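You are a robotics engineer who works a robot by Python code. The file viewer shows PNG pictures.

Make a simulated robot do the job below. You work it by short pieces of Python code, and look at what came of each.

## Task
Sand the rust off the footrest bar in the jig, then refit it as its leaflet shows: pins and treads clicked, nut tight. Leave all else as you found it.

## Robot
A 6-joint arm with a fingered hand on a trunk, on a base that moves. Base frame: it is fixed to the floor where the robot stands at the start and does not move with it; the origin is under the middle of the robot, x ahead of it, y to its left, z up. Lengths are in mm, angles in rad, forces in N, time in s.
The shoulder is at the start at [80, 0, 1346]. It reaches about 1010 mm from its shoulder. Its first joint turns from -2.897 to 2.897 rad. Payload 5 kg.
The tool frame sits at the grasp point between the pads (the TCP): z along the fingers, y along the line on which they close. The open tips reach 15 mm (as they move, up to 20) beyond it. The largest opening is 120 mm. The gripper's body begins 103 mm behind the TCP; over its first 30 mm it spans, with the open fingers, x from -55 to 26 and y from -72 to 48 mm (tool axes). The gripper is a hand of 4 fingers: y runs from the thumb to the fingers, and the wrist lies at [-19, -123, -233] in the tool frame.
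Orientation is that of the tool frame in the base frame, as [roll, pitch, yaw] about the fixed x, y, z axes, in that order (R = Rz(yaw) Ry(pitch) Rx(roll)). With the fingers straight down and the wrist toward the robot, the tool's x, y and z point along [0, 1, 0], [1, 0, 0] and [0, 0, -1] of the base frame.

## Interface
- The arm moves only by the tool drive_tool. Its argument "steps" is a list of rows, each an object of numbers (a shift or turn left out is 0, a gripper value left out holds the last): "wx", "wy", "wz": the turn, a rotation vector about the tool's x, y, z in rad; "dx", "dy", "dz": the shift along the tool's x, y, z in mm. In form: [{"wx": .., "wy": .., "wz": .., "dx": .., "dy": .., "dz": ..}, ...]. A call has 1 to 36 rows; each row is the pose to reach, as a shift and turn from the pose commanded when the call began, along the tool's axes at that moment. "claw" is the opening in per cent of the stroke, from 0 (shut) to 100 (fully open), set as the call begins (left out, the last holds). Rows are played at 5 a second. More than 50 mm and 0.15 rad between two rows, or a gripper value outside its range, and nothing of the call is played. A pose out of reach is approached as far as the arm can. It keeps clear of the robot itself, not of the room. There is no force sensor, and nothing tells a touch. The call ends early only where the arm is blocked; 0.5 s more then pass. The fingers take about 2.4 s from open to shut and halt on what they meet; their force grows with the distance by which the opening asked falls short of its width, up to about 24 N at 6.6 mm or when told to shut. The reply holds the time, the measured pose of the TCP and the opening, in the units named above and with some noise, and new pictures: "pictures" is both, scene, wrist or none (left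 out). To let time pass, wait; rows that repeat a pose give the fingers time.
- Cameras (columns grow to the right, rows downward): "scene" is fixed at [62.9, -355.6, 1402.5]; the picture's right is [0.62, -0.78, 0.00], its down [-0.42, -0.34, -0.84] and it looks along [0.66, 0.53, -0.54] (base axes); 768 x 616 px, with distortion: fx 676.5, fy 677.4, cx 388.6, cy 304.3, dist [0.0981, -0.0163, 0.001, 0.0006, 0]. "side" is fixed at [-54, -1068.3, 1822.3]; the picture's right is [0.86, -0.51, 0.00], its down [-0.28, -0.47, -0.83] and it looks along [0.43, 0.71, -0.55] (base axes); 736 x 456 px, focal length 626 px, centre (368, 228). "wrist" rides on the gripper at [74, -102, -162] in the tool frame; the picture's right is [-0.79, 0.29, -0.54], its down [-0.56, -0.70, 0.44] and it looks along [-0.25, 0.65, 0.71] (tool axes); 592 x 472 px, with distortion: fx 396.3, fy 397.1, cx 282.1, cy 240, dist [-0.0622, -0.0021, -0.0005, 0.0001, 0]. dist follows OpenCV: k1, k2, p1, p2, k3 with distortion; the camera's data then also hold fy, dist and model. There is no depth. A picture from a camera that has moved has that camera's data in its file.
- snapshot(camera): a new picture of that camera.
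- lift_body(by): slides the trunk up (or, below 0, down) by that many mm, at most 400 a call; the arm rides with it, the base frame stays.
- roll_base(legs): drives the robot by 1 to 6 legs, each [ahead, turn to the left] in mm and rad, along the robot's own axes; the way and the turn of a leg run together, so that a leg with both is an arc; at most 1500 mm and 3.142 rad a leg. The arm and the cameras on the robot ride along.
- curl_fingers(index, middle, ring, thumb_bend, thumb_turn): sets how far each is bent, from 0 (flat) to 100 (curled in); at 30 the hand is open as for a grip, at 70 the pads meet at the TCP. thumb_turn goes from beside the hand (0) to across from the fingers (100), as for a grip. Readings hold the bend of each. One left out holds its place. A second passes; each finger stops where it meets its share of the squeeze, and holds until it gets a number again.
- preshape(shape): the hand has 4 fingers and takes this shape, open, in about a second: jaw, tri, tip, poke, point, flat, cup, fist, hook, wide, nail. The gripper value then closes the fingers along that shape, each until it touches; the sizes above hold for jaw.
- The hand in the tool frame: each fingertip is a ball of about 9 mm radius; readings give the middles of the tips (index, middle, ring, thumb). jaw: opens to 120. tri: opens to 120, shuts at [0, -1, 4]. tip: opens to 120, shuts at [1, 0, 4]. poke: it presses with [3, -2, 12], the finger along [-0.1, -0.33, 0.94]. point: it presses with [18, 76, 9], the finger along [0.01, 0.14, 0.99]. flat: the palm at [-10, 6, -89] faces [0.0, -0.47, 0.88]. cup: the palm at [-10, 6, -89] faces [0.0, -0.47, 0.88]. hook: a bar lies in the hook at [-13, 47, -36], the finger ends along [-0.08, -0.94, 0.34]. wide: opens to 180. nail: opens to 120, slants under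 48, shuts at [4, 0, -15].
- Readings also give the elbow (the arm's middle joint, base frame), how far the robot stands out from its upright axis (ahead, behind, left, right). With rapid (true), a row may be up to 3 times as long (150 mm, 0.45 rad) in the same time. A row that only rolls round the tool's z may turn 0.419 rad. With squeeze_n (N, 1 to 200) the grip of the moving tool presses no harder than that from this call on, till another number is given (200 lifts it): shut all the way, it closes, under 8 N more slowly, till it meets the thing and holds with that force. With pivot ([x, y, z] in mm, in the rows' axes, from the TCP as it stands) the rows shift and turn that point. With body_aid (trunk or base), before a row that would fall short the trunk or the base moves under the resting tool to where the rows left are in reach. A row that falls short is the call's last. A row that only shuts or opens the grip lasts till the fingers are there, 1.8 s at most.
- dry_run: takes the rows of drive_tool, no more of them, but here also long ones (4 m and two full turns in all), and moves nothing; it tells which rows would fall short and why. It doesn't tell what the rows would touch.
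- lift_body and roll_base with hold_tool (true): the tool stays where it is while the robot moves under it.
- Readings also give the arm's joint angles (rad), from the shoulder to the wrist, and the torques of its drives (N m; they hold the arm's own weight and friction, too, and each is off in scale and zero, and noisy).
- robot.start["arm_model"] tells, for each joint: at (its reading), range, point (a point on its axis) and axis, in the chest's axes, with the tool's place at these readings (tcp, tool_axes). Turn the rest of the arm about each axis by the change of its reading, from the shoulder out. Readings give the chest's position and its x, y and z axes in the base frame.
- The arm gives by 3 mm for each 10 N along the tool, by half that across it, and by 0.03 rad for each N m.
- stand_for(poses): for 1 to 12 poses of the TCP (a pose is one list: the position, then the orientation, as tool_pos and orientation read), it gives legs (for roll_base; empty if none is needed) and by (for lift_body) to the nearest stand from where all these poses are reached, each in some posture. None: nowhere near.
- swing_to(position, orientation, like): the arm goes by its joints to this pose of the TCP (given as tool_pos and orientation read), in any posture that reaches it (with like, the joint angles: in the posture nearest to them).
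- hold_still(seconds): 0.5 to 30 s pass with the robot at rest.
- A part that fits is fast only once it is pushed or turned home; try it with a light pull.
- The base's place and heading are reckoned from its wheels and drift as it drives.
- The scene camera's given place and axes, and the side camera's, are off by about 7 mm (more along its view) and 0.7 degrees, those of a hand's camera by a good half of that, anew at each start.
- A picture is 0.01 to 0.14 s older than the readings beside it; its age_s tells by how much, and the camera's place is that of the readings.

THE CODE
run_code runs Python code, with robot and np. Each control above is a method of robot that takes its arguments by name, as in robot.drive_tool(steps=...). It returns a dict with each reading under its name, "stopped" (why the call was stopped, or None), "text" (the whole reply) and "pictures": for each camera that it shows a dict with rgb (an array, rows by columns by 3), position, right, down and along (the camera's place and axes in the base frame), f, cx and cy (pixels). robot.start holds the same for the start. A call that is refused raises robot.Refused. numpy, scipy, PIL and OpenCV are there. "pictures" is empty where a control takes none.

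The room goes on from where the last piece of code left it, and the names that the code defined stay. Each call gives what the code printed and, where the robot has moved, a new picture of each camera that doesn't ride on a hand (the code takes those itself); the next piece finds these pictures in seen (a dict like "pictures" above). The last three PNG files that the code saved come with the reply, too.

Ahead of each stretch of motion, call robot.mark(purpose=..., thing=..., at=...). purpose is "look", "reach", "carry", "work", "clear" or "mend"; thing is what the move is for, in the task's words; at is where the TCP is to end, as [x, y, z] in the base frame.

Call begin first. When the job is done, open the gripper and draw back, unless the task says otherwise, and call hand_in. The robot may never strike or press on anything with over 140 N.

Request:
begin()

```text
The code runs in /workdir/runs/start0.
time: 0.0
tool_pos: [450.8, 389.8, 993.9]
orientation: [3.141, 0.0, 1.57]
gripper_width: 119.9
shape: jaw
bend: [30.0, 30.0, 30.0, 30.0, 97.0]
fingertips: [[8.2, 67.8, 4.2], [-14.1, 69.0, 5.2], [-35.6, 69.3, -0.1], [0.6, -69.4, 2.0]]
joint angles: [-0.979, 0.415, 0.0, 2.039, -0.578, -1.988, 0.616]
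joint torques: [2.63, 23.3, -2.06, 8.11, -0.99, 1.22, 0.05]
elbow: [187.5, 166.6, 991.2]
trunk travel left (down, up): [-625.0, 215.0]
robot x, y, heading: [0.4, 0.4, -0.004]
stands out: [543.0, 296.0, 480.0, 338.0]
chest position: [0.2, -0.5, 1346.6]
chest axes: [[1.0, 0.0, -0.0001], [0.0, 1.0, -0.0001], [0.0001, 0.0001, 1.0]]
at 0 s; pictures: scene, side
```

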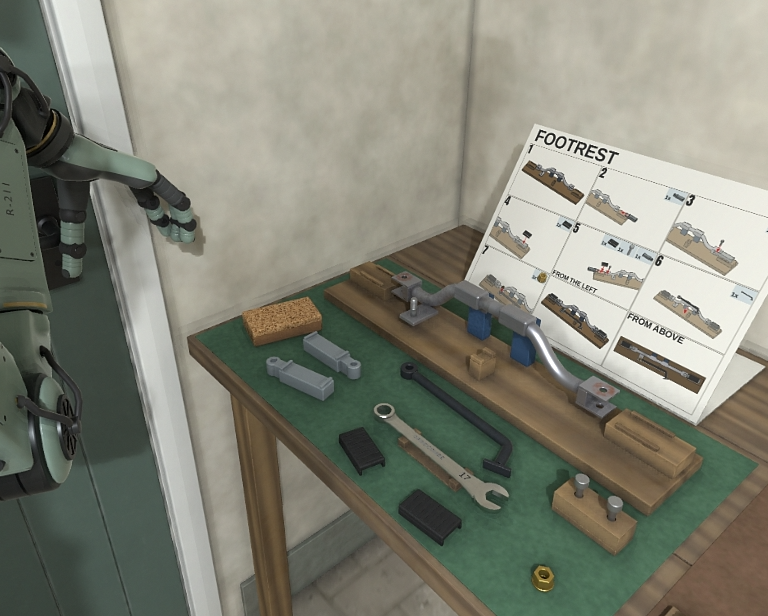

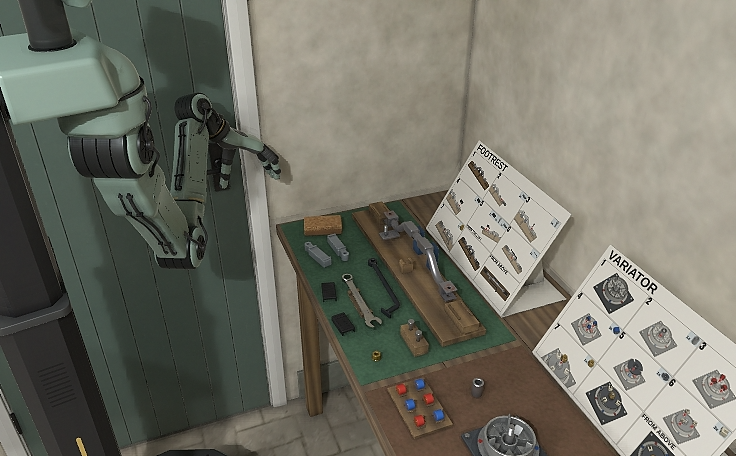

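```python
from PIL import Image
import cv2, json
print({k:(v if k not in('pictures','text') else None) for k,v in robot.start.items()})
for k,p in robot.start['pictures'].items():
    print(k,{a:b for a,b in p.items() if a!='rgb'})
def crop(p,box,s,name):
    im=Image.fromarray(p['rgb'] if isinstance(p,dict) else p).crop(box)
    im=im.resize((int(im.width*s),int(im.height*s)),Image.LANCZOS); im.save(name)
sc=robot.start['pictures']['scene']
crop(sc,(460,110,768,430),4,'a.png')
crop(sc,(230,240,730,616),3,'b.png')
r=robot.snapshot(camera='wrist')
print(r['text'])
Image.fromarray(r['pictures']['wrist']['rgb']).save('c.png')
```

```text
{'stopped': None, 'text': None, 'time': 0.0, 'tool_pos': [450.8, 389.8, 993.9], 'orientation': [3.141, 0.0, 1.57], 'gripper_width': 119.9, 'shape': 'jaw', 'bend': [30.0, 30.0, 30.0, 30.0, 97.0], 'fingertips': [[8.2, 67.8, 4.2], [-14.1, 69.0, 5.2], [-35.6, 69.3, -0.1], [0.6, -69.4, 2.0]], 'joint angles': [-0.979, 0.415, 0.0, 2.039, -0.578, -1.988, 0.616], 'joint torques': [2.63, 23.3, -2.06, 8.11, -0.99, 1.22, 0.05], 'elbow': [187.5, 166.6, 991.2], 'trunk travel left (down, up)': [-625.0, 215.0], 'robot x, y, heading': [0.4, 0.4, -0.004], 'stands out': [543.0, 296.0, 480.0, 338.0], 'chest position': [0.2, -0.5, 1346.6], 'chest axes': [[1.0, 0.0, -0.0001], [0.0, 1.0, -0.0001], [0.0001, 0.0001, 1.0]], 'pictures': None, 'arm_model': {'at': [-0.97983, 0.41521, 0.0, 2.03924, -0.5777, -1.98793, 0.6154], 'range': [[-2.86234, 2.86234], [-1.15192, 2.16421], [0.0, 0.0], [0.03491, 2.56563], [-2.86234, 2.86234], [-2.00713, 2.00713], [-3.00197, 3.00197]], 'point': [[79.9, -0.2, 105.1], [79.9, -0.2, 0.1], [107.4, 40.7, -111.7], [191.2, 165.6, -356.8], [246.3, 247.8, -297.3], [327.9, 369.5, -118.6], [370.0, 369.5, -174.5]], 'axis': [[0.0001, 0.0001, -1.0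], [0.8304, -0.5571, 0.0], [0.0, 0.0, 0.0], [0.8304, -0.5571, 0.0], [0.3533, 0.5266, 0.7732], [0.4604, -0.8174, 0.3463], [0.6014, 0.0003, -0.7989]], 'slides': [False, False, False, False, False, False, False], 'tcp': [450.8, 389.1, -351.6], 'tool_axes': [[0.0009, 1.0, 0.0011], [1.0, -0.0009, -0.0005], [-0.0005, 0.0011, -1.0]]}}
scene {'position': array([  62.9, -355.6, 1402.5]), 'right': array([ 0.6246, -0.7809,  0.    ]), 'down': array([-0.4198, -0.3358, -0.8432]), 'along': array([ 0.6585,  0.5267, -0.5376]), 'f': 676.5, 'cx': 388.6, 'cy': 304.3, 'fy': 677.4, 'dist': array([ 0.0981, -0.0163,  0.001 ,  0.0006,  0.    ]), 'model': 'radial', 'age_s': 0.031}
wrist {'position': array([ 348.3,  463.8, 1156.5]), 'right': array([ 0.2881, -0.7897,  0.5416]), 'down': array([-0.7017, -0.559 , -0.4418]), 'along': array([ 0.6517, -0.2528, -0.7152]), 'f': 396.3, 'cx': 282.1, 'cy': 240.0, 'fy': 397.1, 'dist': array([-0.0622, -0.0021, -0.0005,  0.0001,  0.    ]), 'model': 'radial', 'age_s': 0.056}
side {'position': array([  -54. , -1068.3,  1822.3]), 'right': array([ 0.8575, -0.5145,  0.    ]), 'down': array([-0.2842, -0.4738, -0.8335]), 'along': array([ 0.4288,  0.7148, -0.5525]), 'f': 626.4, 'cx': 368.0, 'cy': 228.0, 'age_s': 0.05}
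taken
at 0 s; pictures: a.png, b.png, c.png
```

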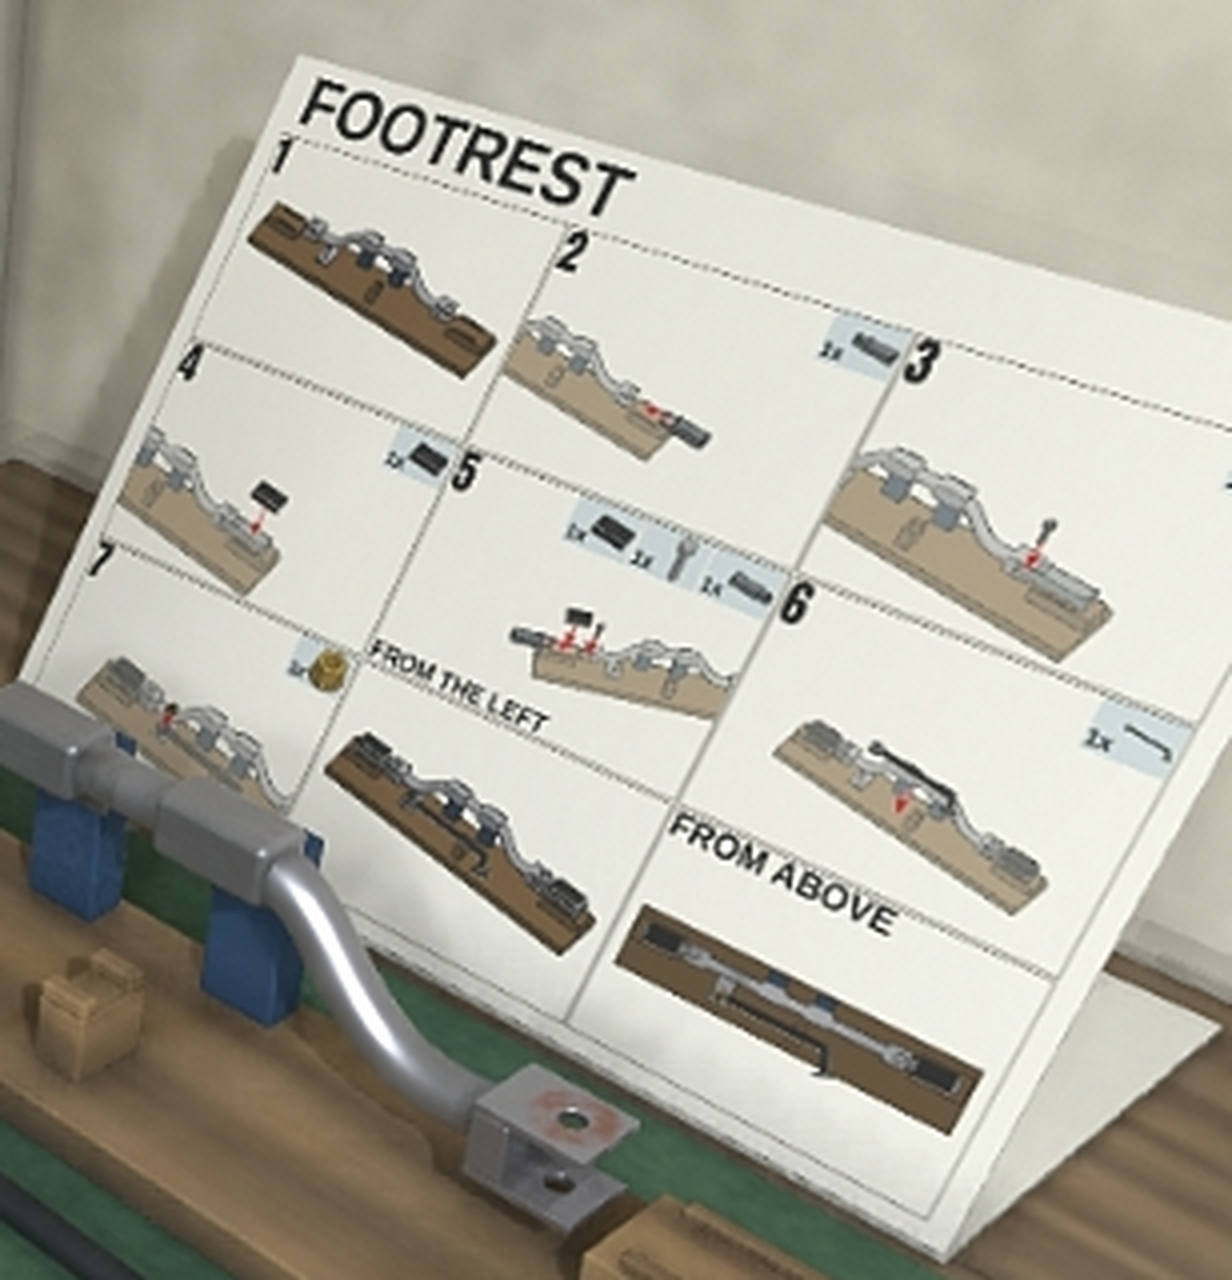

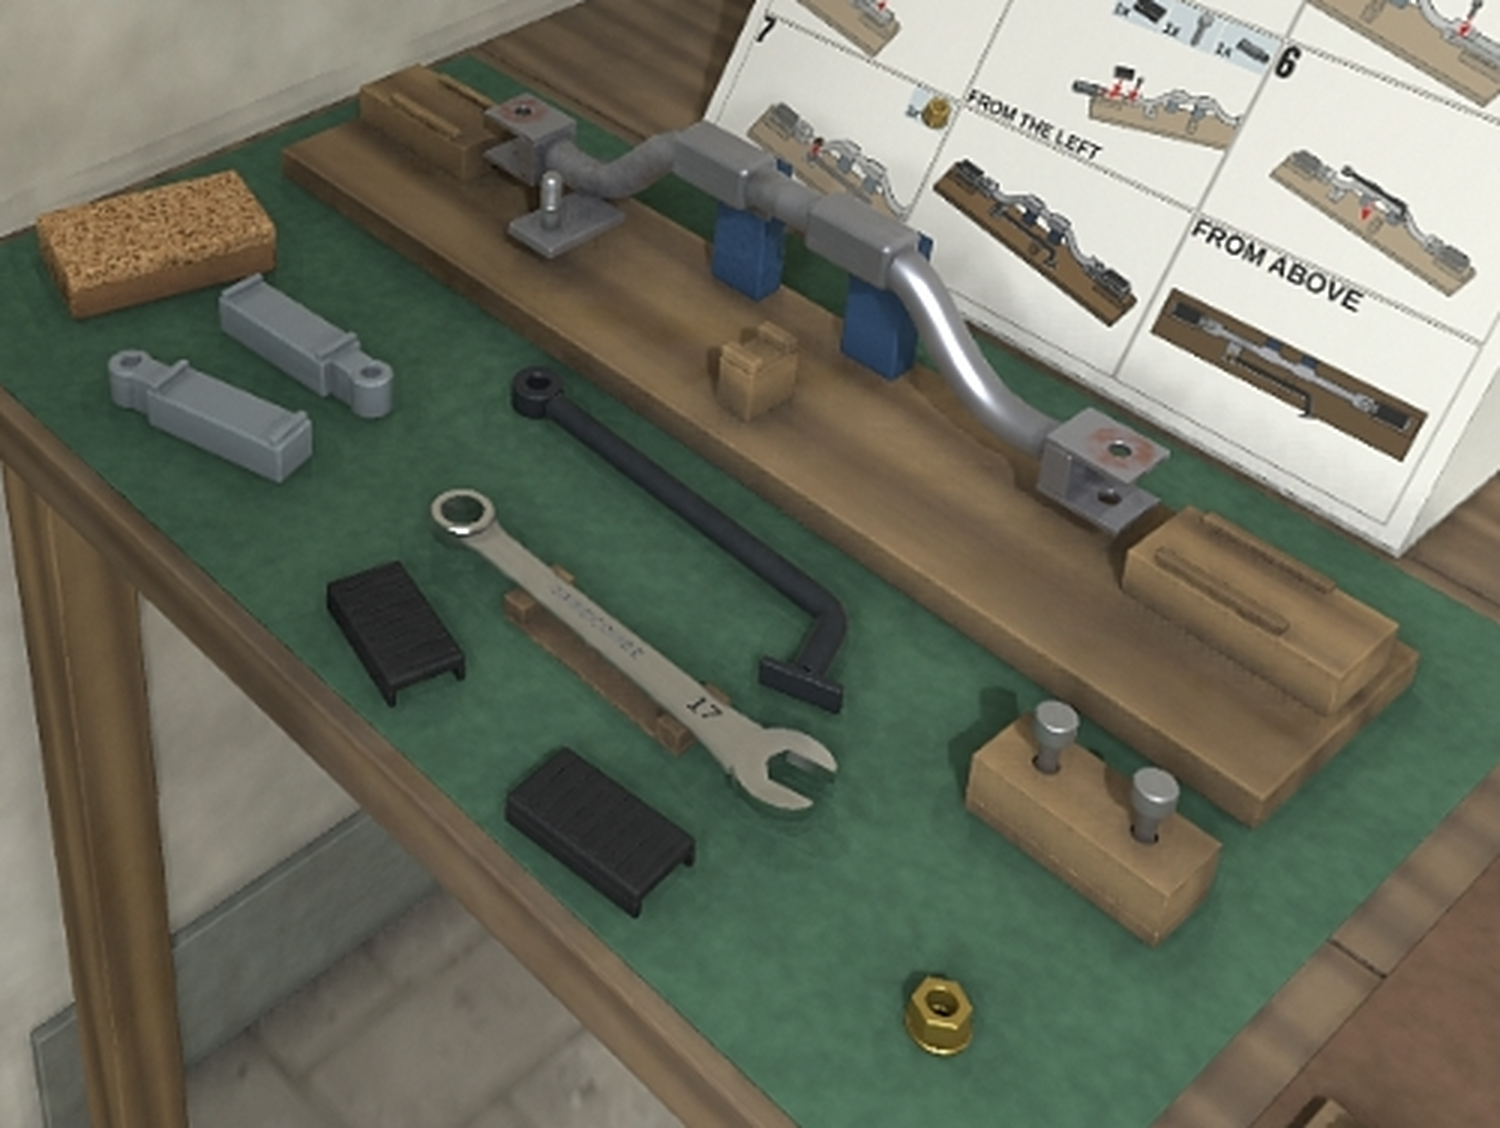

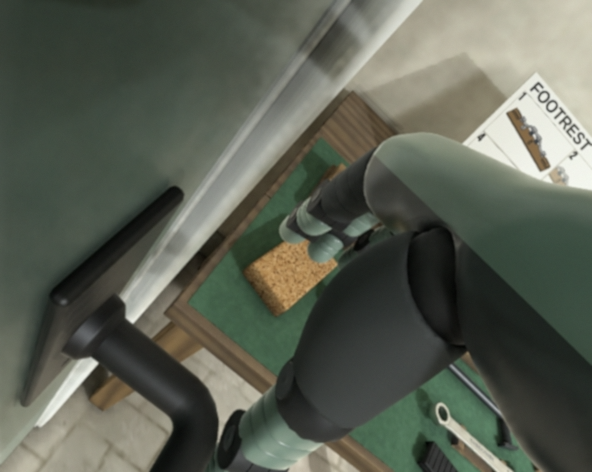

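```python
def avg(cam,n=8):
    ps=[robot.snapshot(camera=cam)['pictures'][cam] for i in range(n)]
    p=dict(ps[-1]); p['rgb']=np.clip(np.mean([q['rgb'].astype(float) for q in ps],0)+.5,0,255).astype(np.uint8)
    return p
S0=avg('scene',12); D0=avg('side',12); W0=avg('wrist',6)
def warp(p,quad,w,h,name):
    M=cv2.getPerspectiveTransform(np.float32(quad),np.float32([[0,0],[w,0],[w,h],[0,h]]))
    o=cv2.warpPerspective(p['rgb'],M,(w,h),flags=cv2.INTER_CUBIC); Image.fromarray(o).save(name)
warp(S0,[[535,123],[800,200],[697,425],[455,305]],1600,1200,'a.png')
crop(D0,(280,130,580,400),5,'b.png')
crop(S0,(230,250,470,420),6,'c.png')
```

```text
at 0 s; pictures: a.png, b.png, c.png
```

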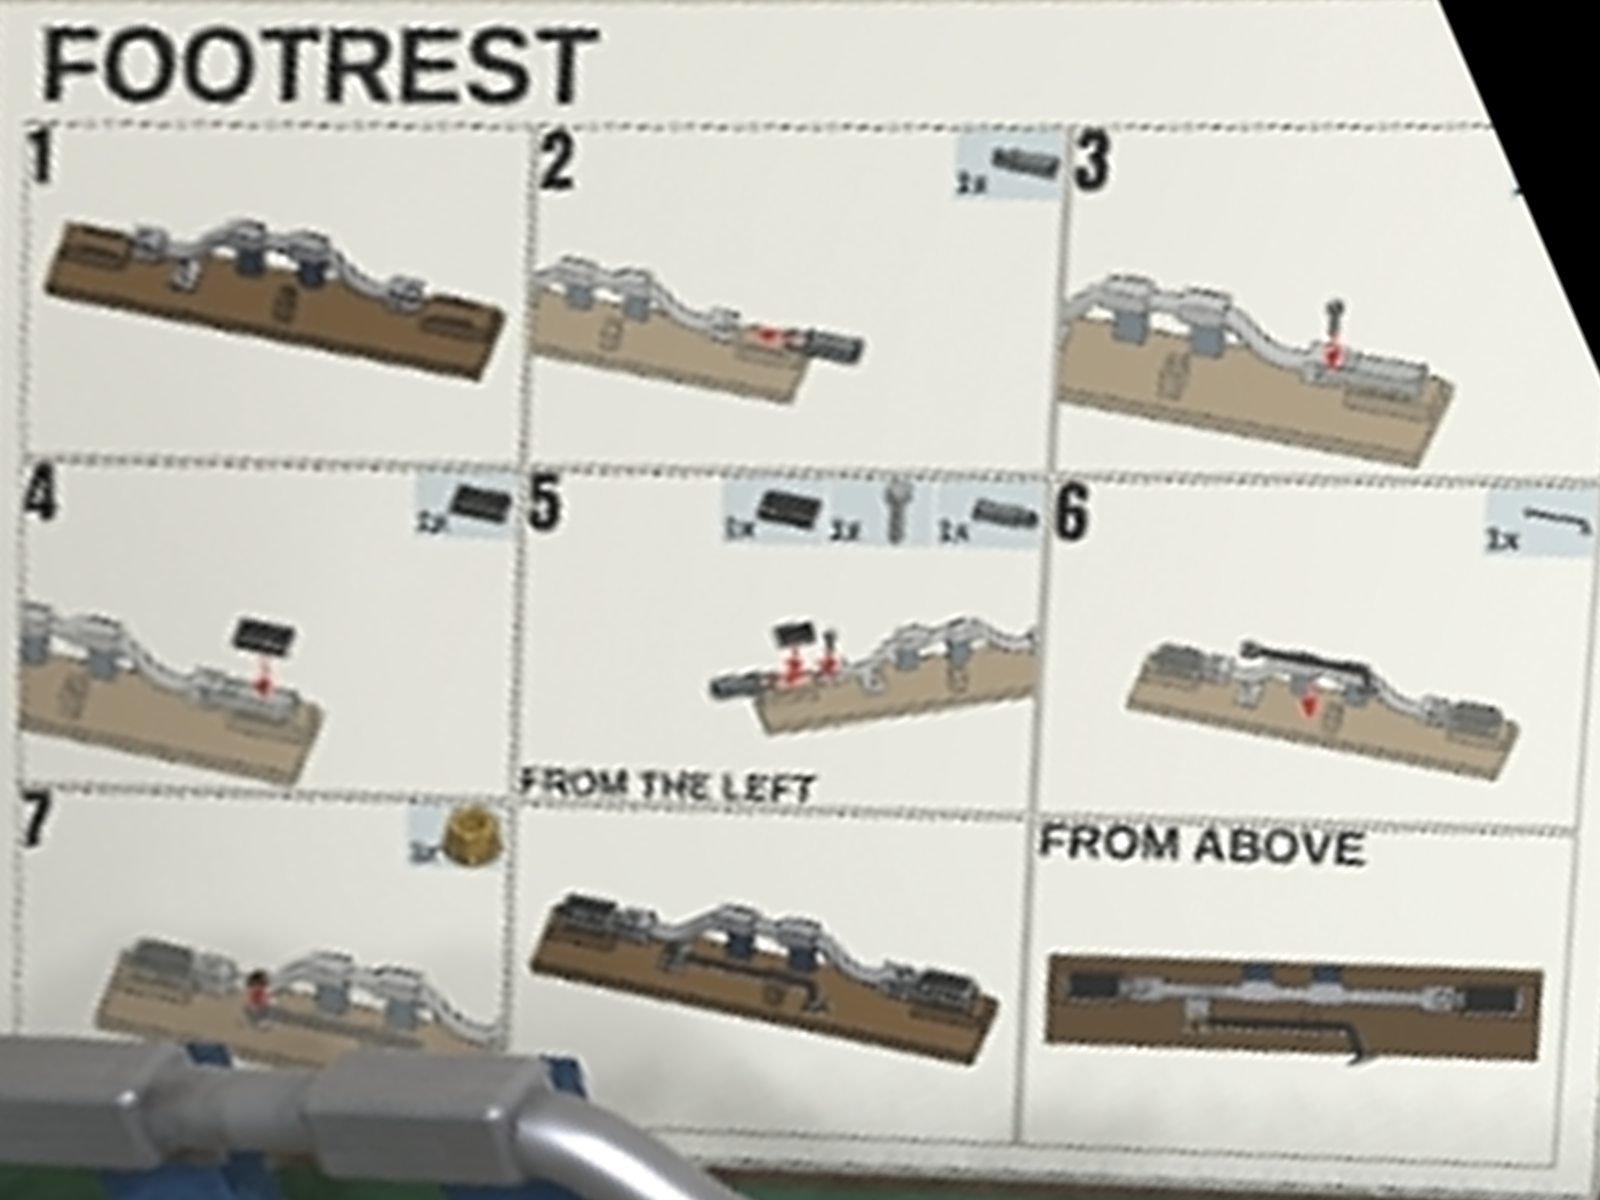

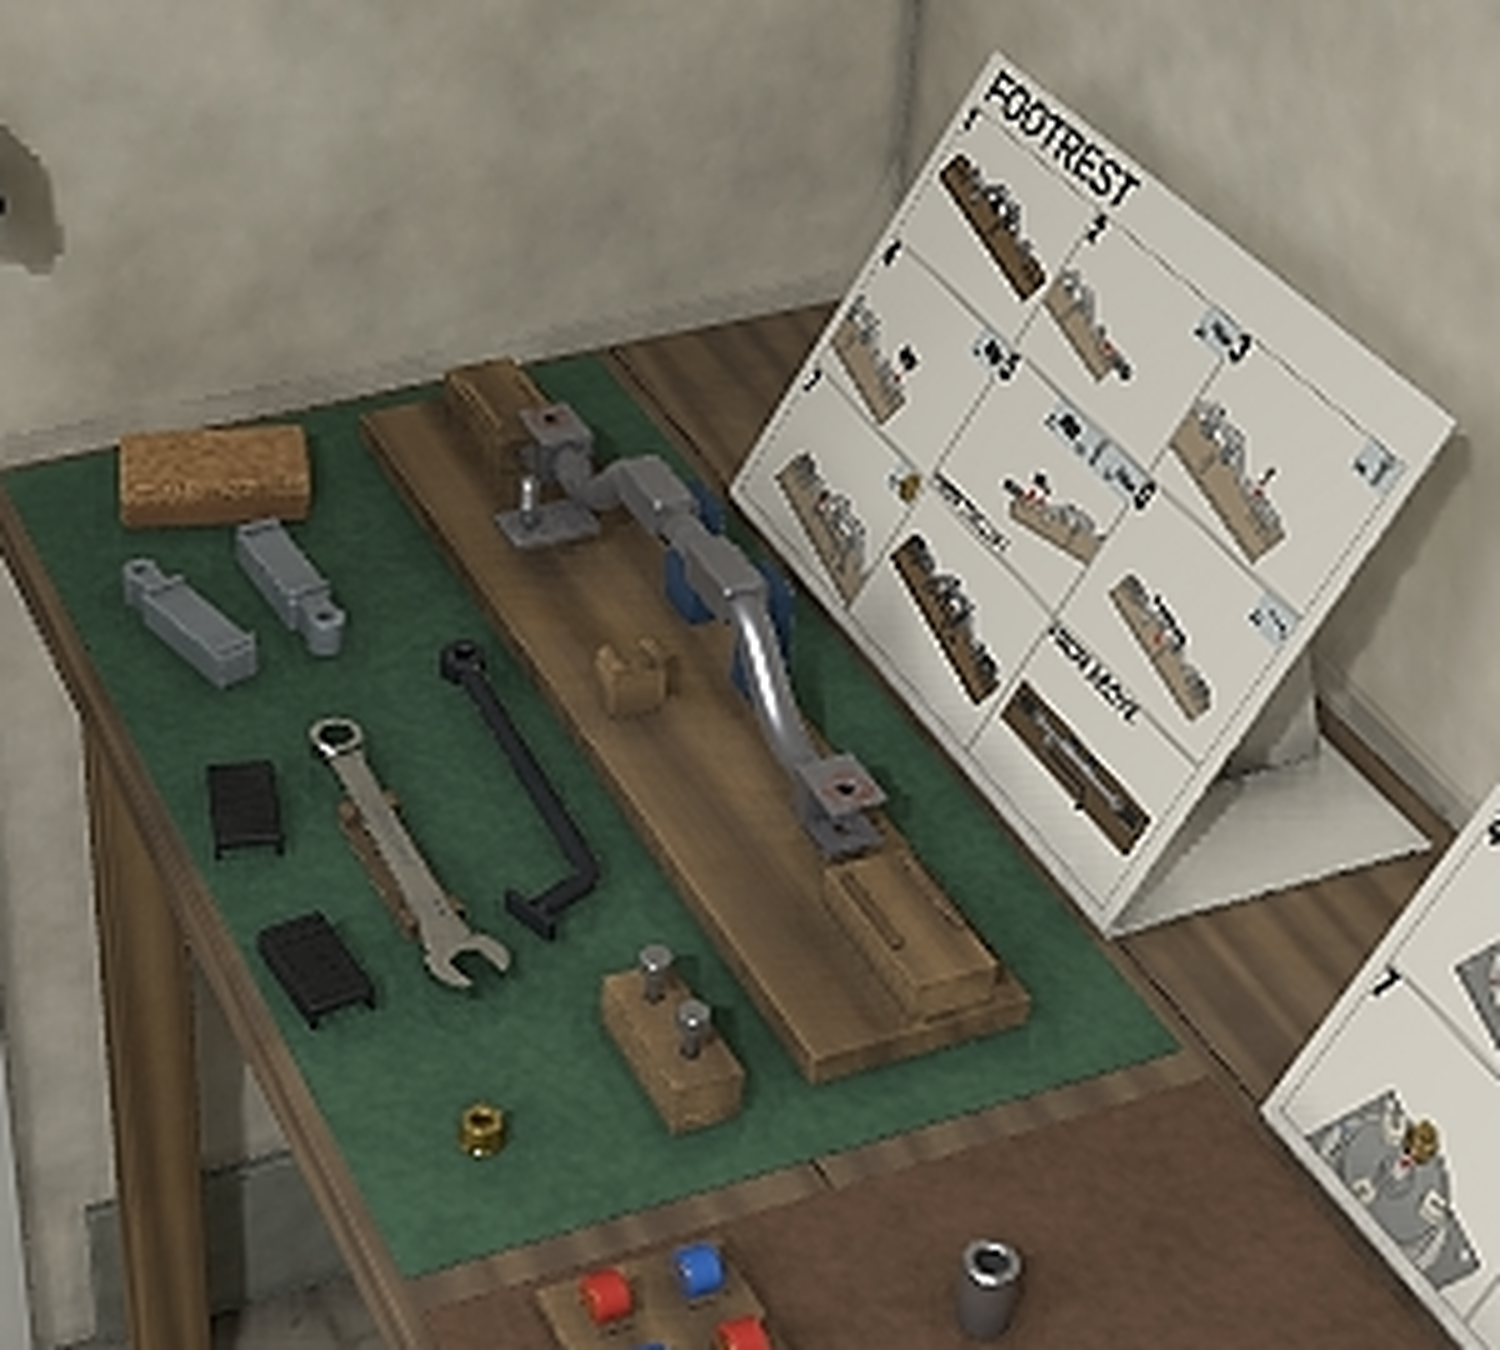

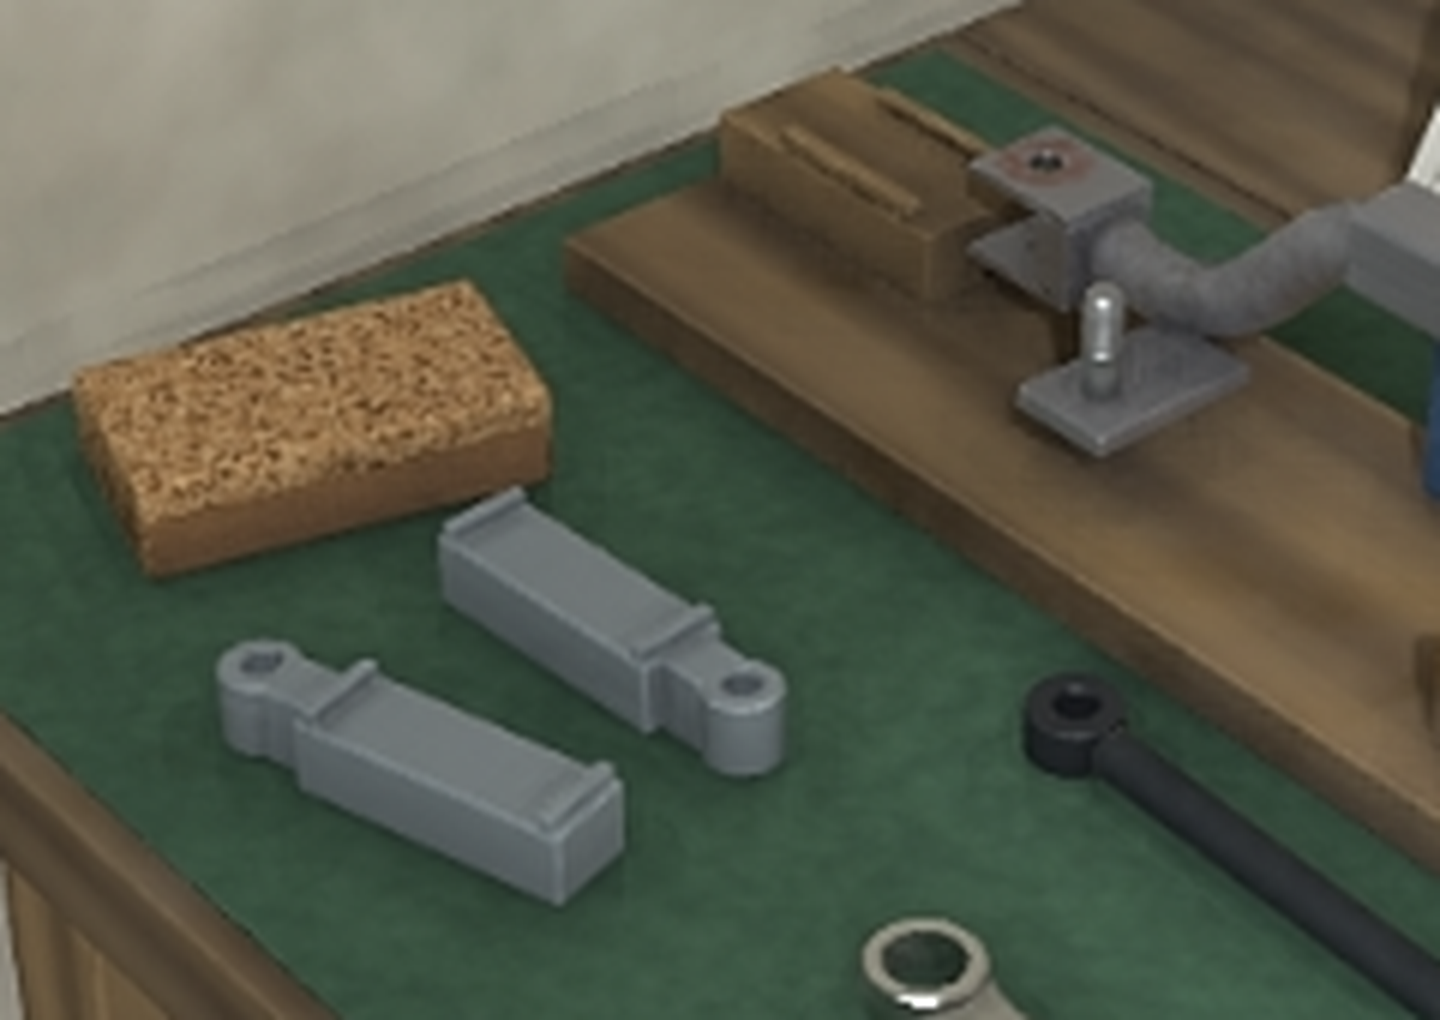

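```python
from PIL import ImageDraw
from scipy.spatial.transform import Rotation as Rot
from scipy.optimize import least_squares
np.set_printoptions(precision=2,suppress=True,linewidth=160)
def grid(p,box,s,name,step=10,pts=None,gain=1.0,gamma=1.0):
    a=p['rgb'] if isinstance(p,dict) else p
    a=np.clip(255*(a/255.*gain)**gamma,0,255).astype(np.uint8)
    im=Image.fromarray(a).crop(box); im=im.resize((int(im.width*s),int(im.height*s)),Image.BICUBIC)
    d=ImageDraw.Draw(im)
    x0,y0,x1,y1=box
    for x in range(-(-x0//step)*step,x1,step):
        X=(x-x0+.5)*s; d.line([(X,0),(X,8)],fill=(255,255,0)); d.text((X+2,8),str(x),fill=(255,255,0))
        for y in range(-(-y0//step)*step,y1,step):
            Y=(y-y0+.5)*s; d.ellipse([X-1,Y-1,X+1,Y+1],fill=(255,255,0))
    for y in range(-(-y0//step)*step,y1,step):
        Y=(y-y0+.5)*s; d.line([(0,Y),(8,Y)],fill=(255,255,0)); d.text((10,Y-5),str(y),fill=(255,255,0))
    if pts is not None:
        for q in pts:
            X=(q[0]-x0+.5)*s;Y=(q[1]-y0+.5)*s
            d.line([(X-5,Y),(X+5,Y)],fill=(255,0,255)); d.line([(X,Y-5),(X,Y+5)],fill=(255,0,255))
    im.save(name)
grid(S0,(540,350,720,570),7,'a.png')
grid(S0,(325,350,565,600),6,'b.png',gamma=.75)
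grid(S0,(380,255,570,400),8,'c.png')
```

```text
at 0 s; pictures: a.png, b.png, c.png
```

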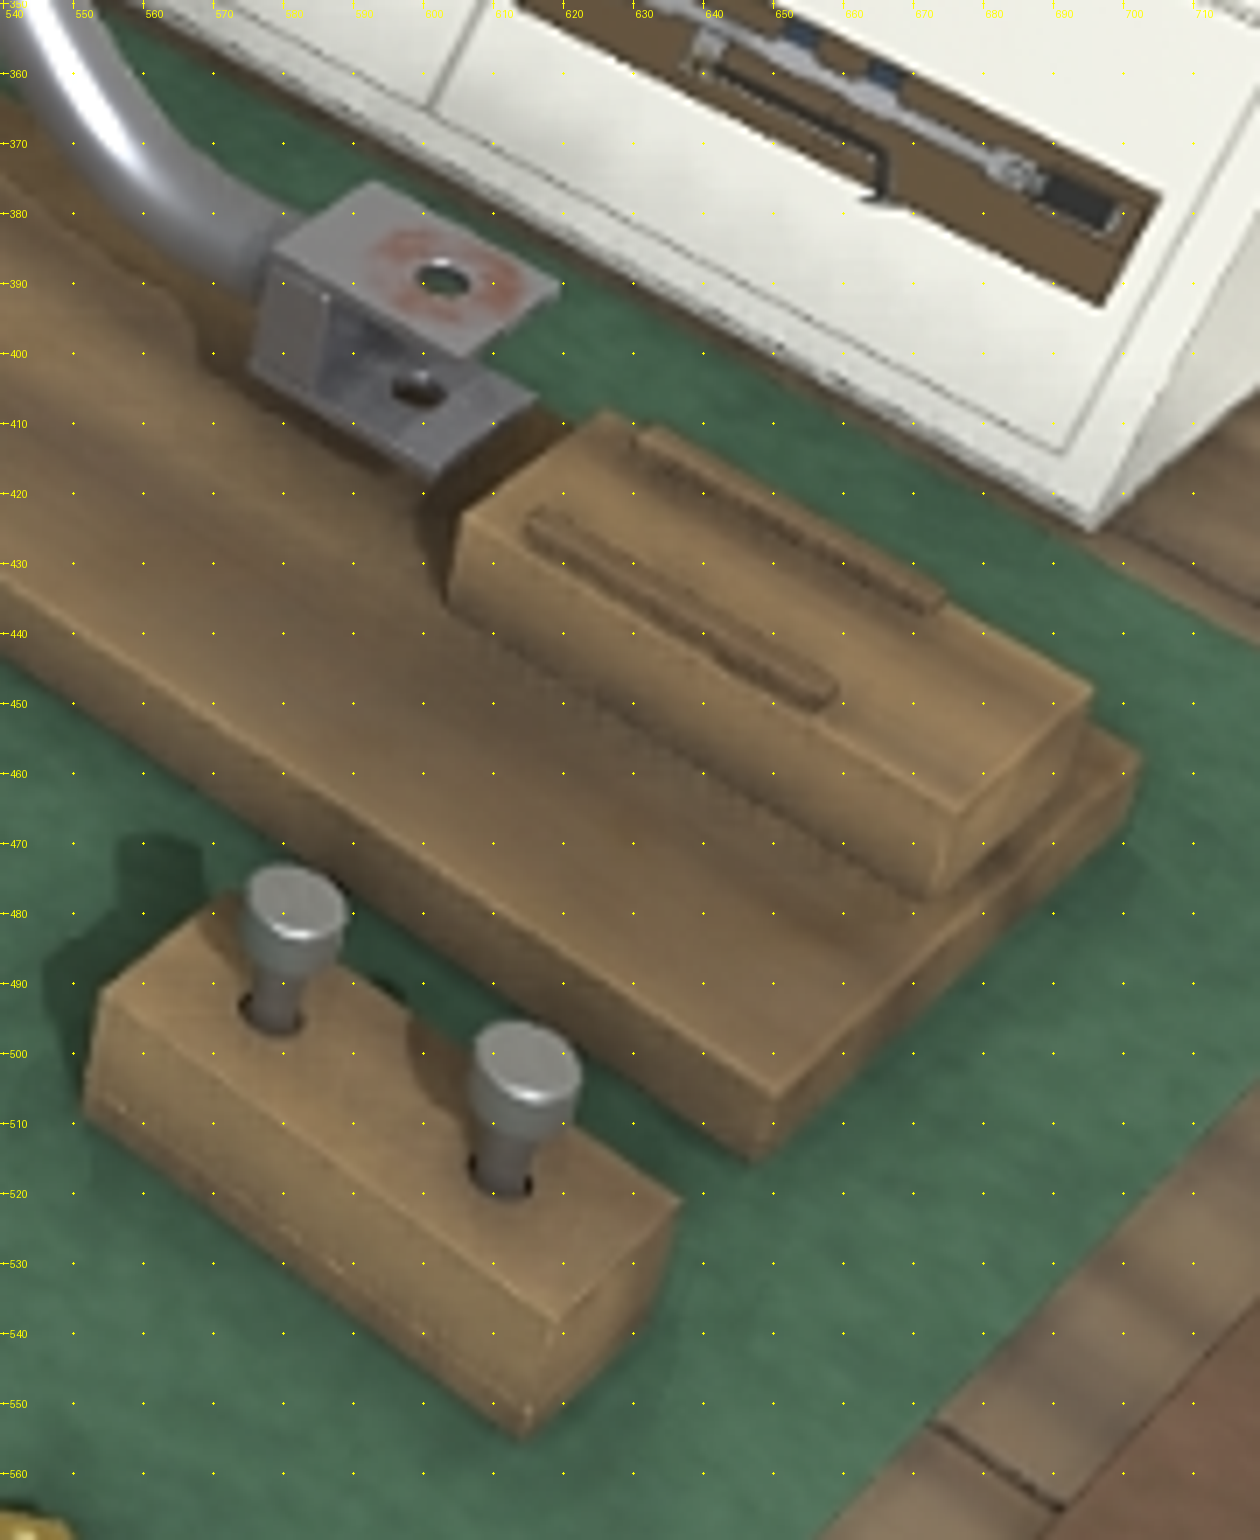

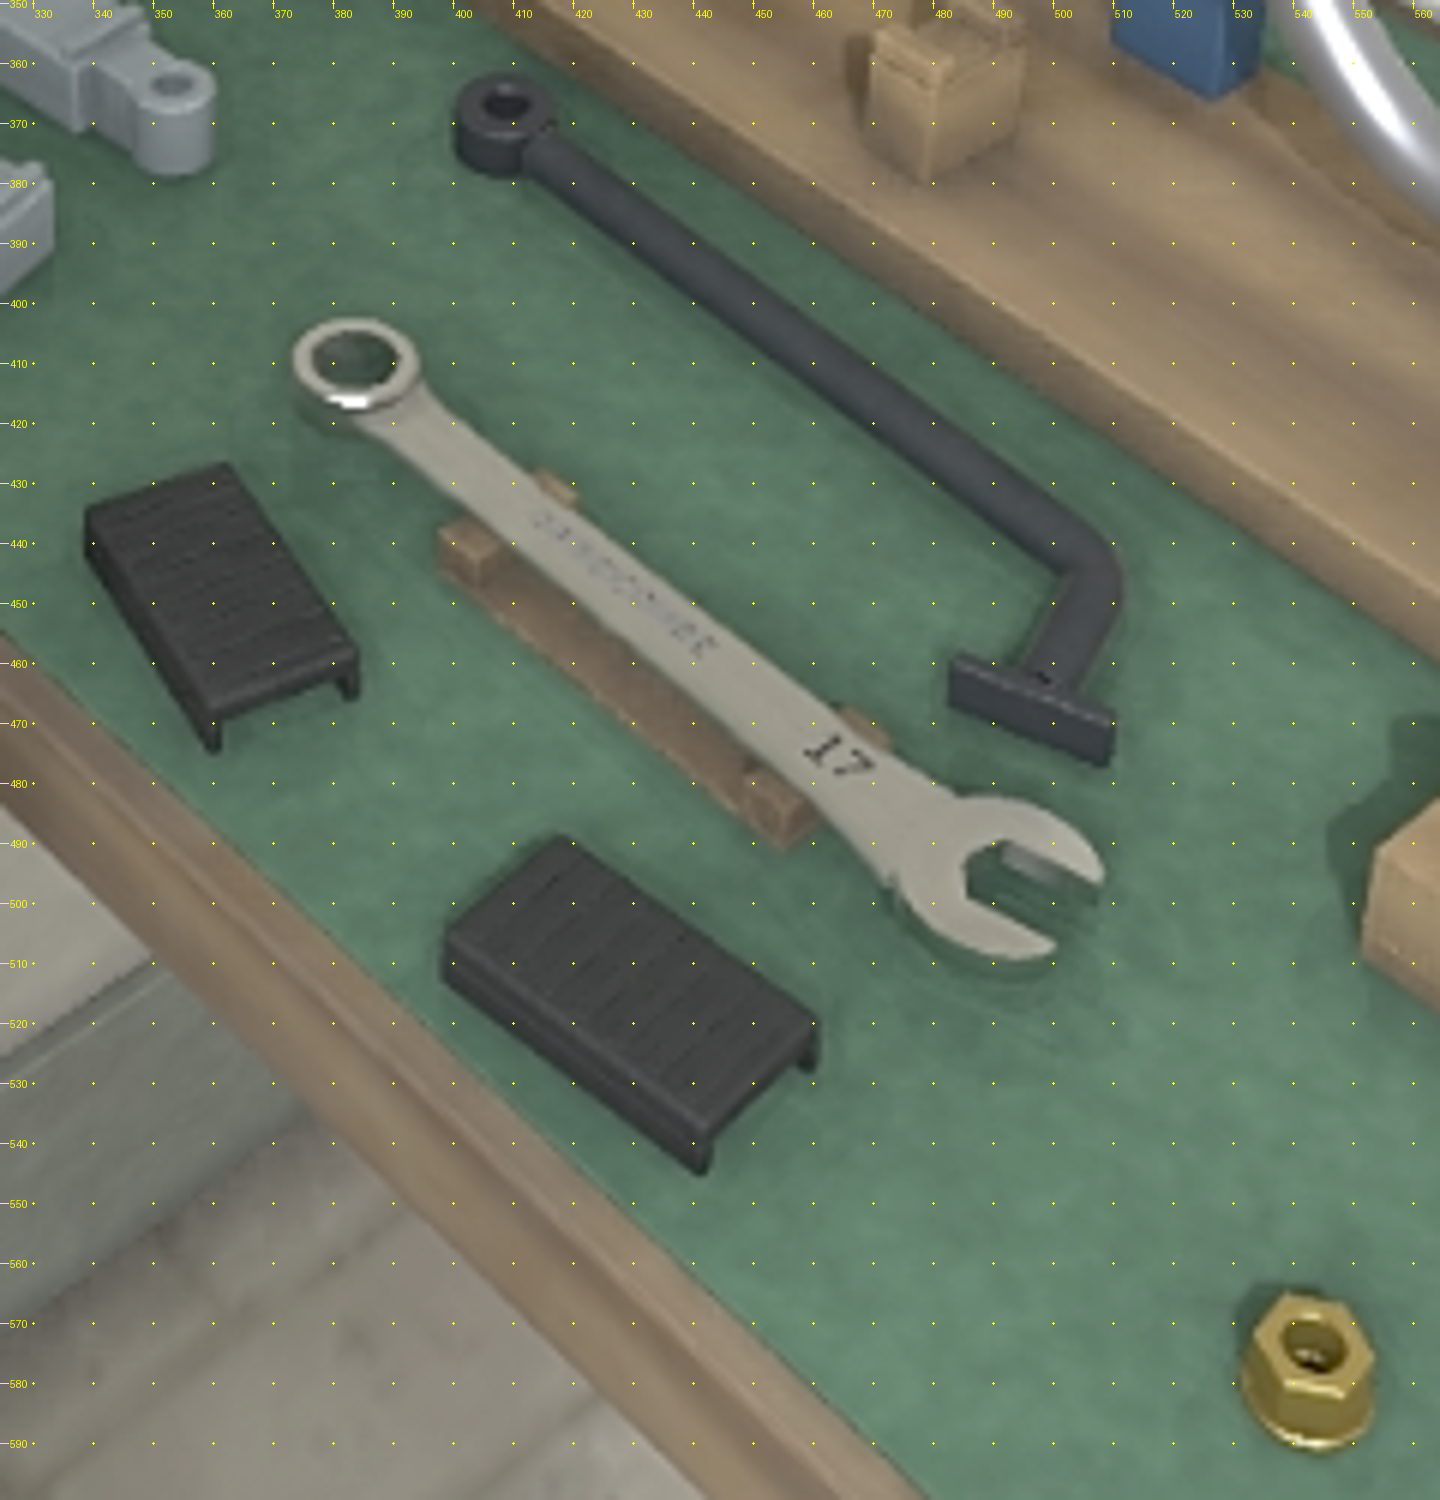

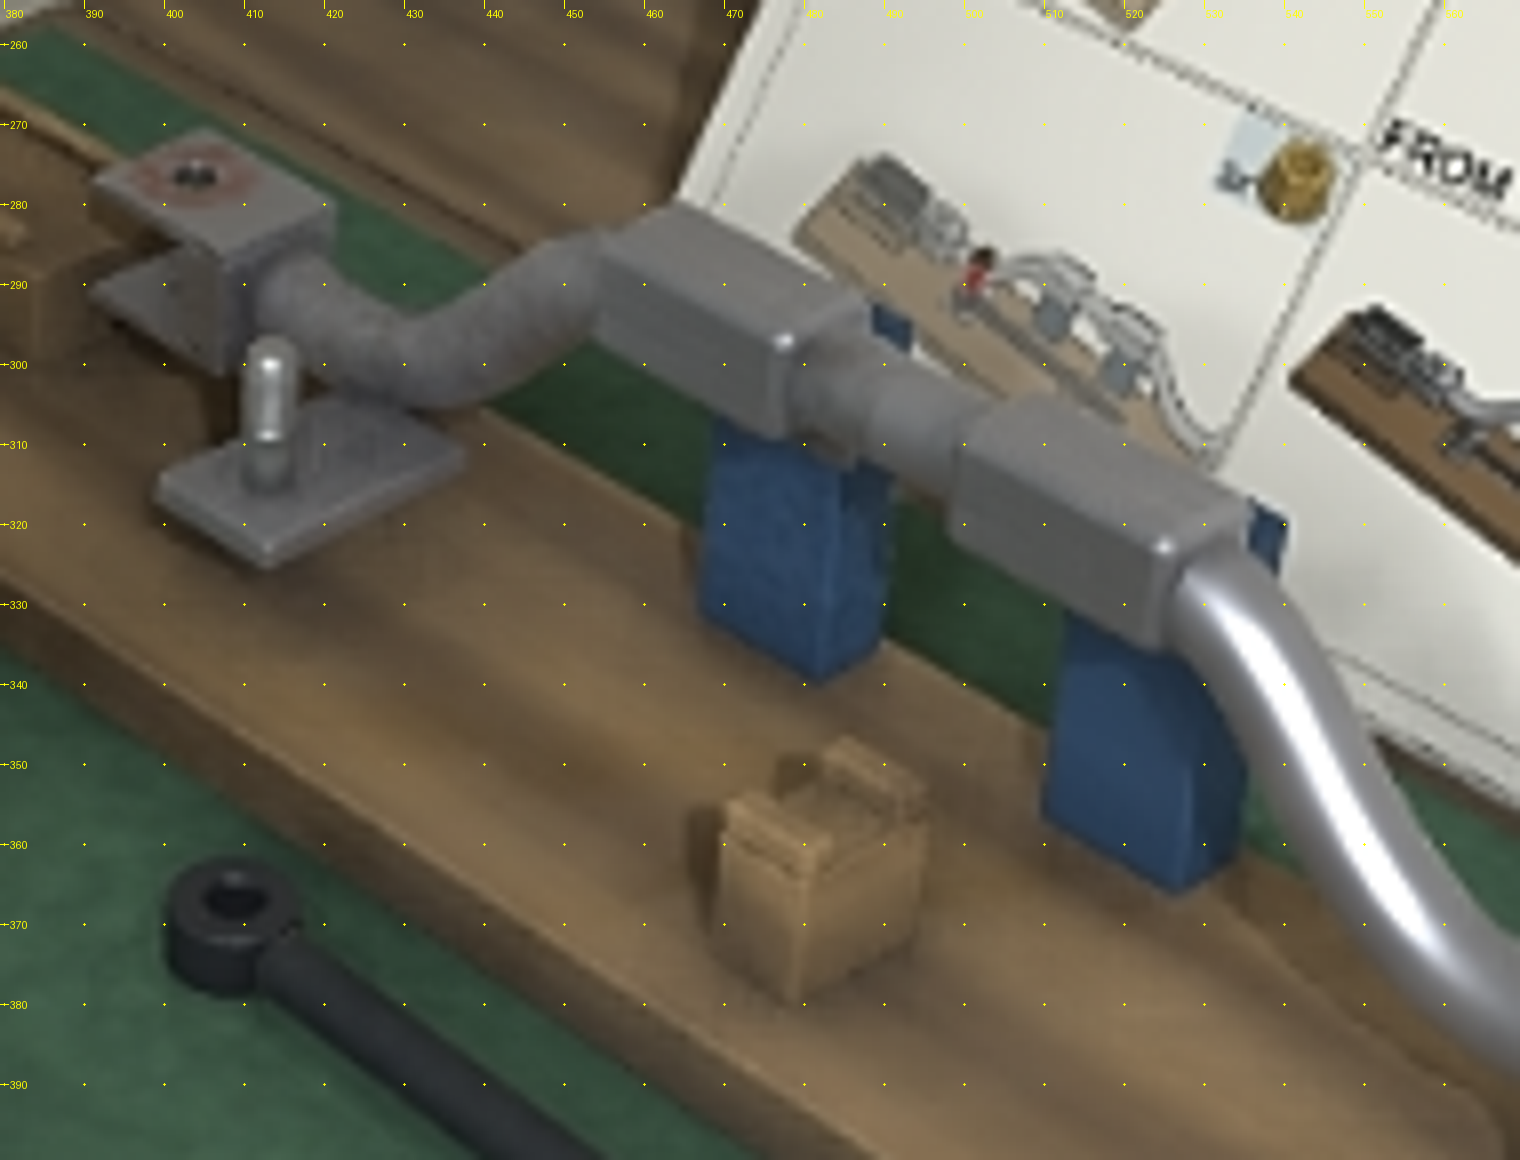

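```python
grid(D0,(295,195,425,290),11,'a.png')
grid(D0,(310,270,500,390),8,'b.png')
grid(S0,(235,255,405,410),9,'c.png')
```

```text
at 0 s; pictures: a.png, b.png, c.png
```

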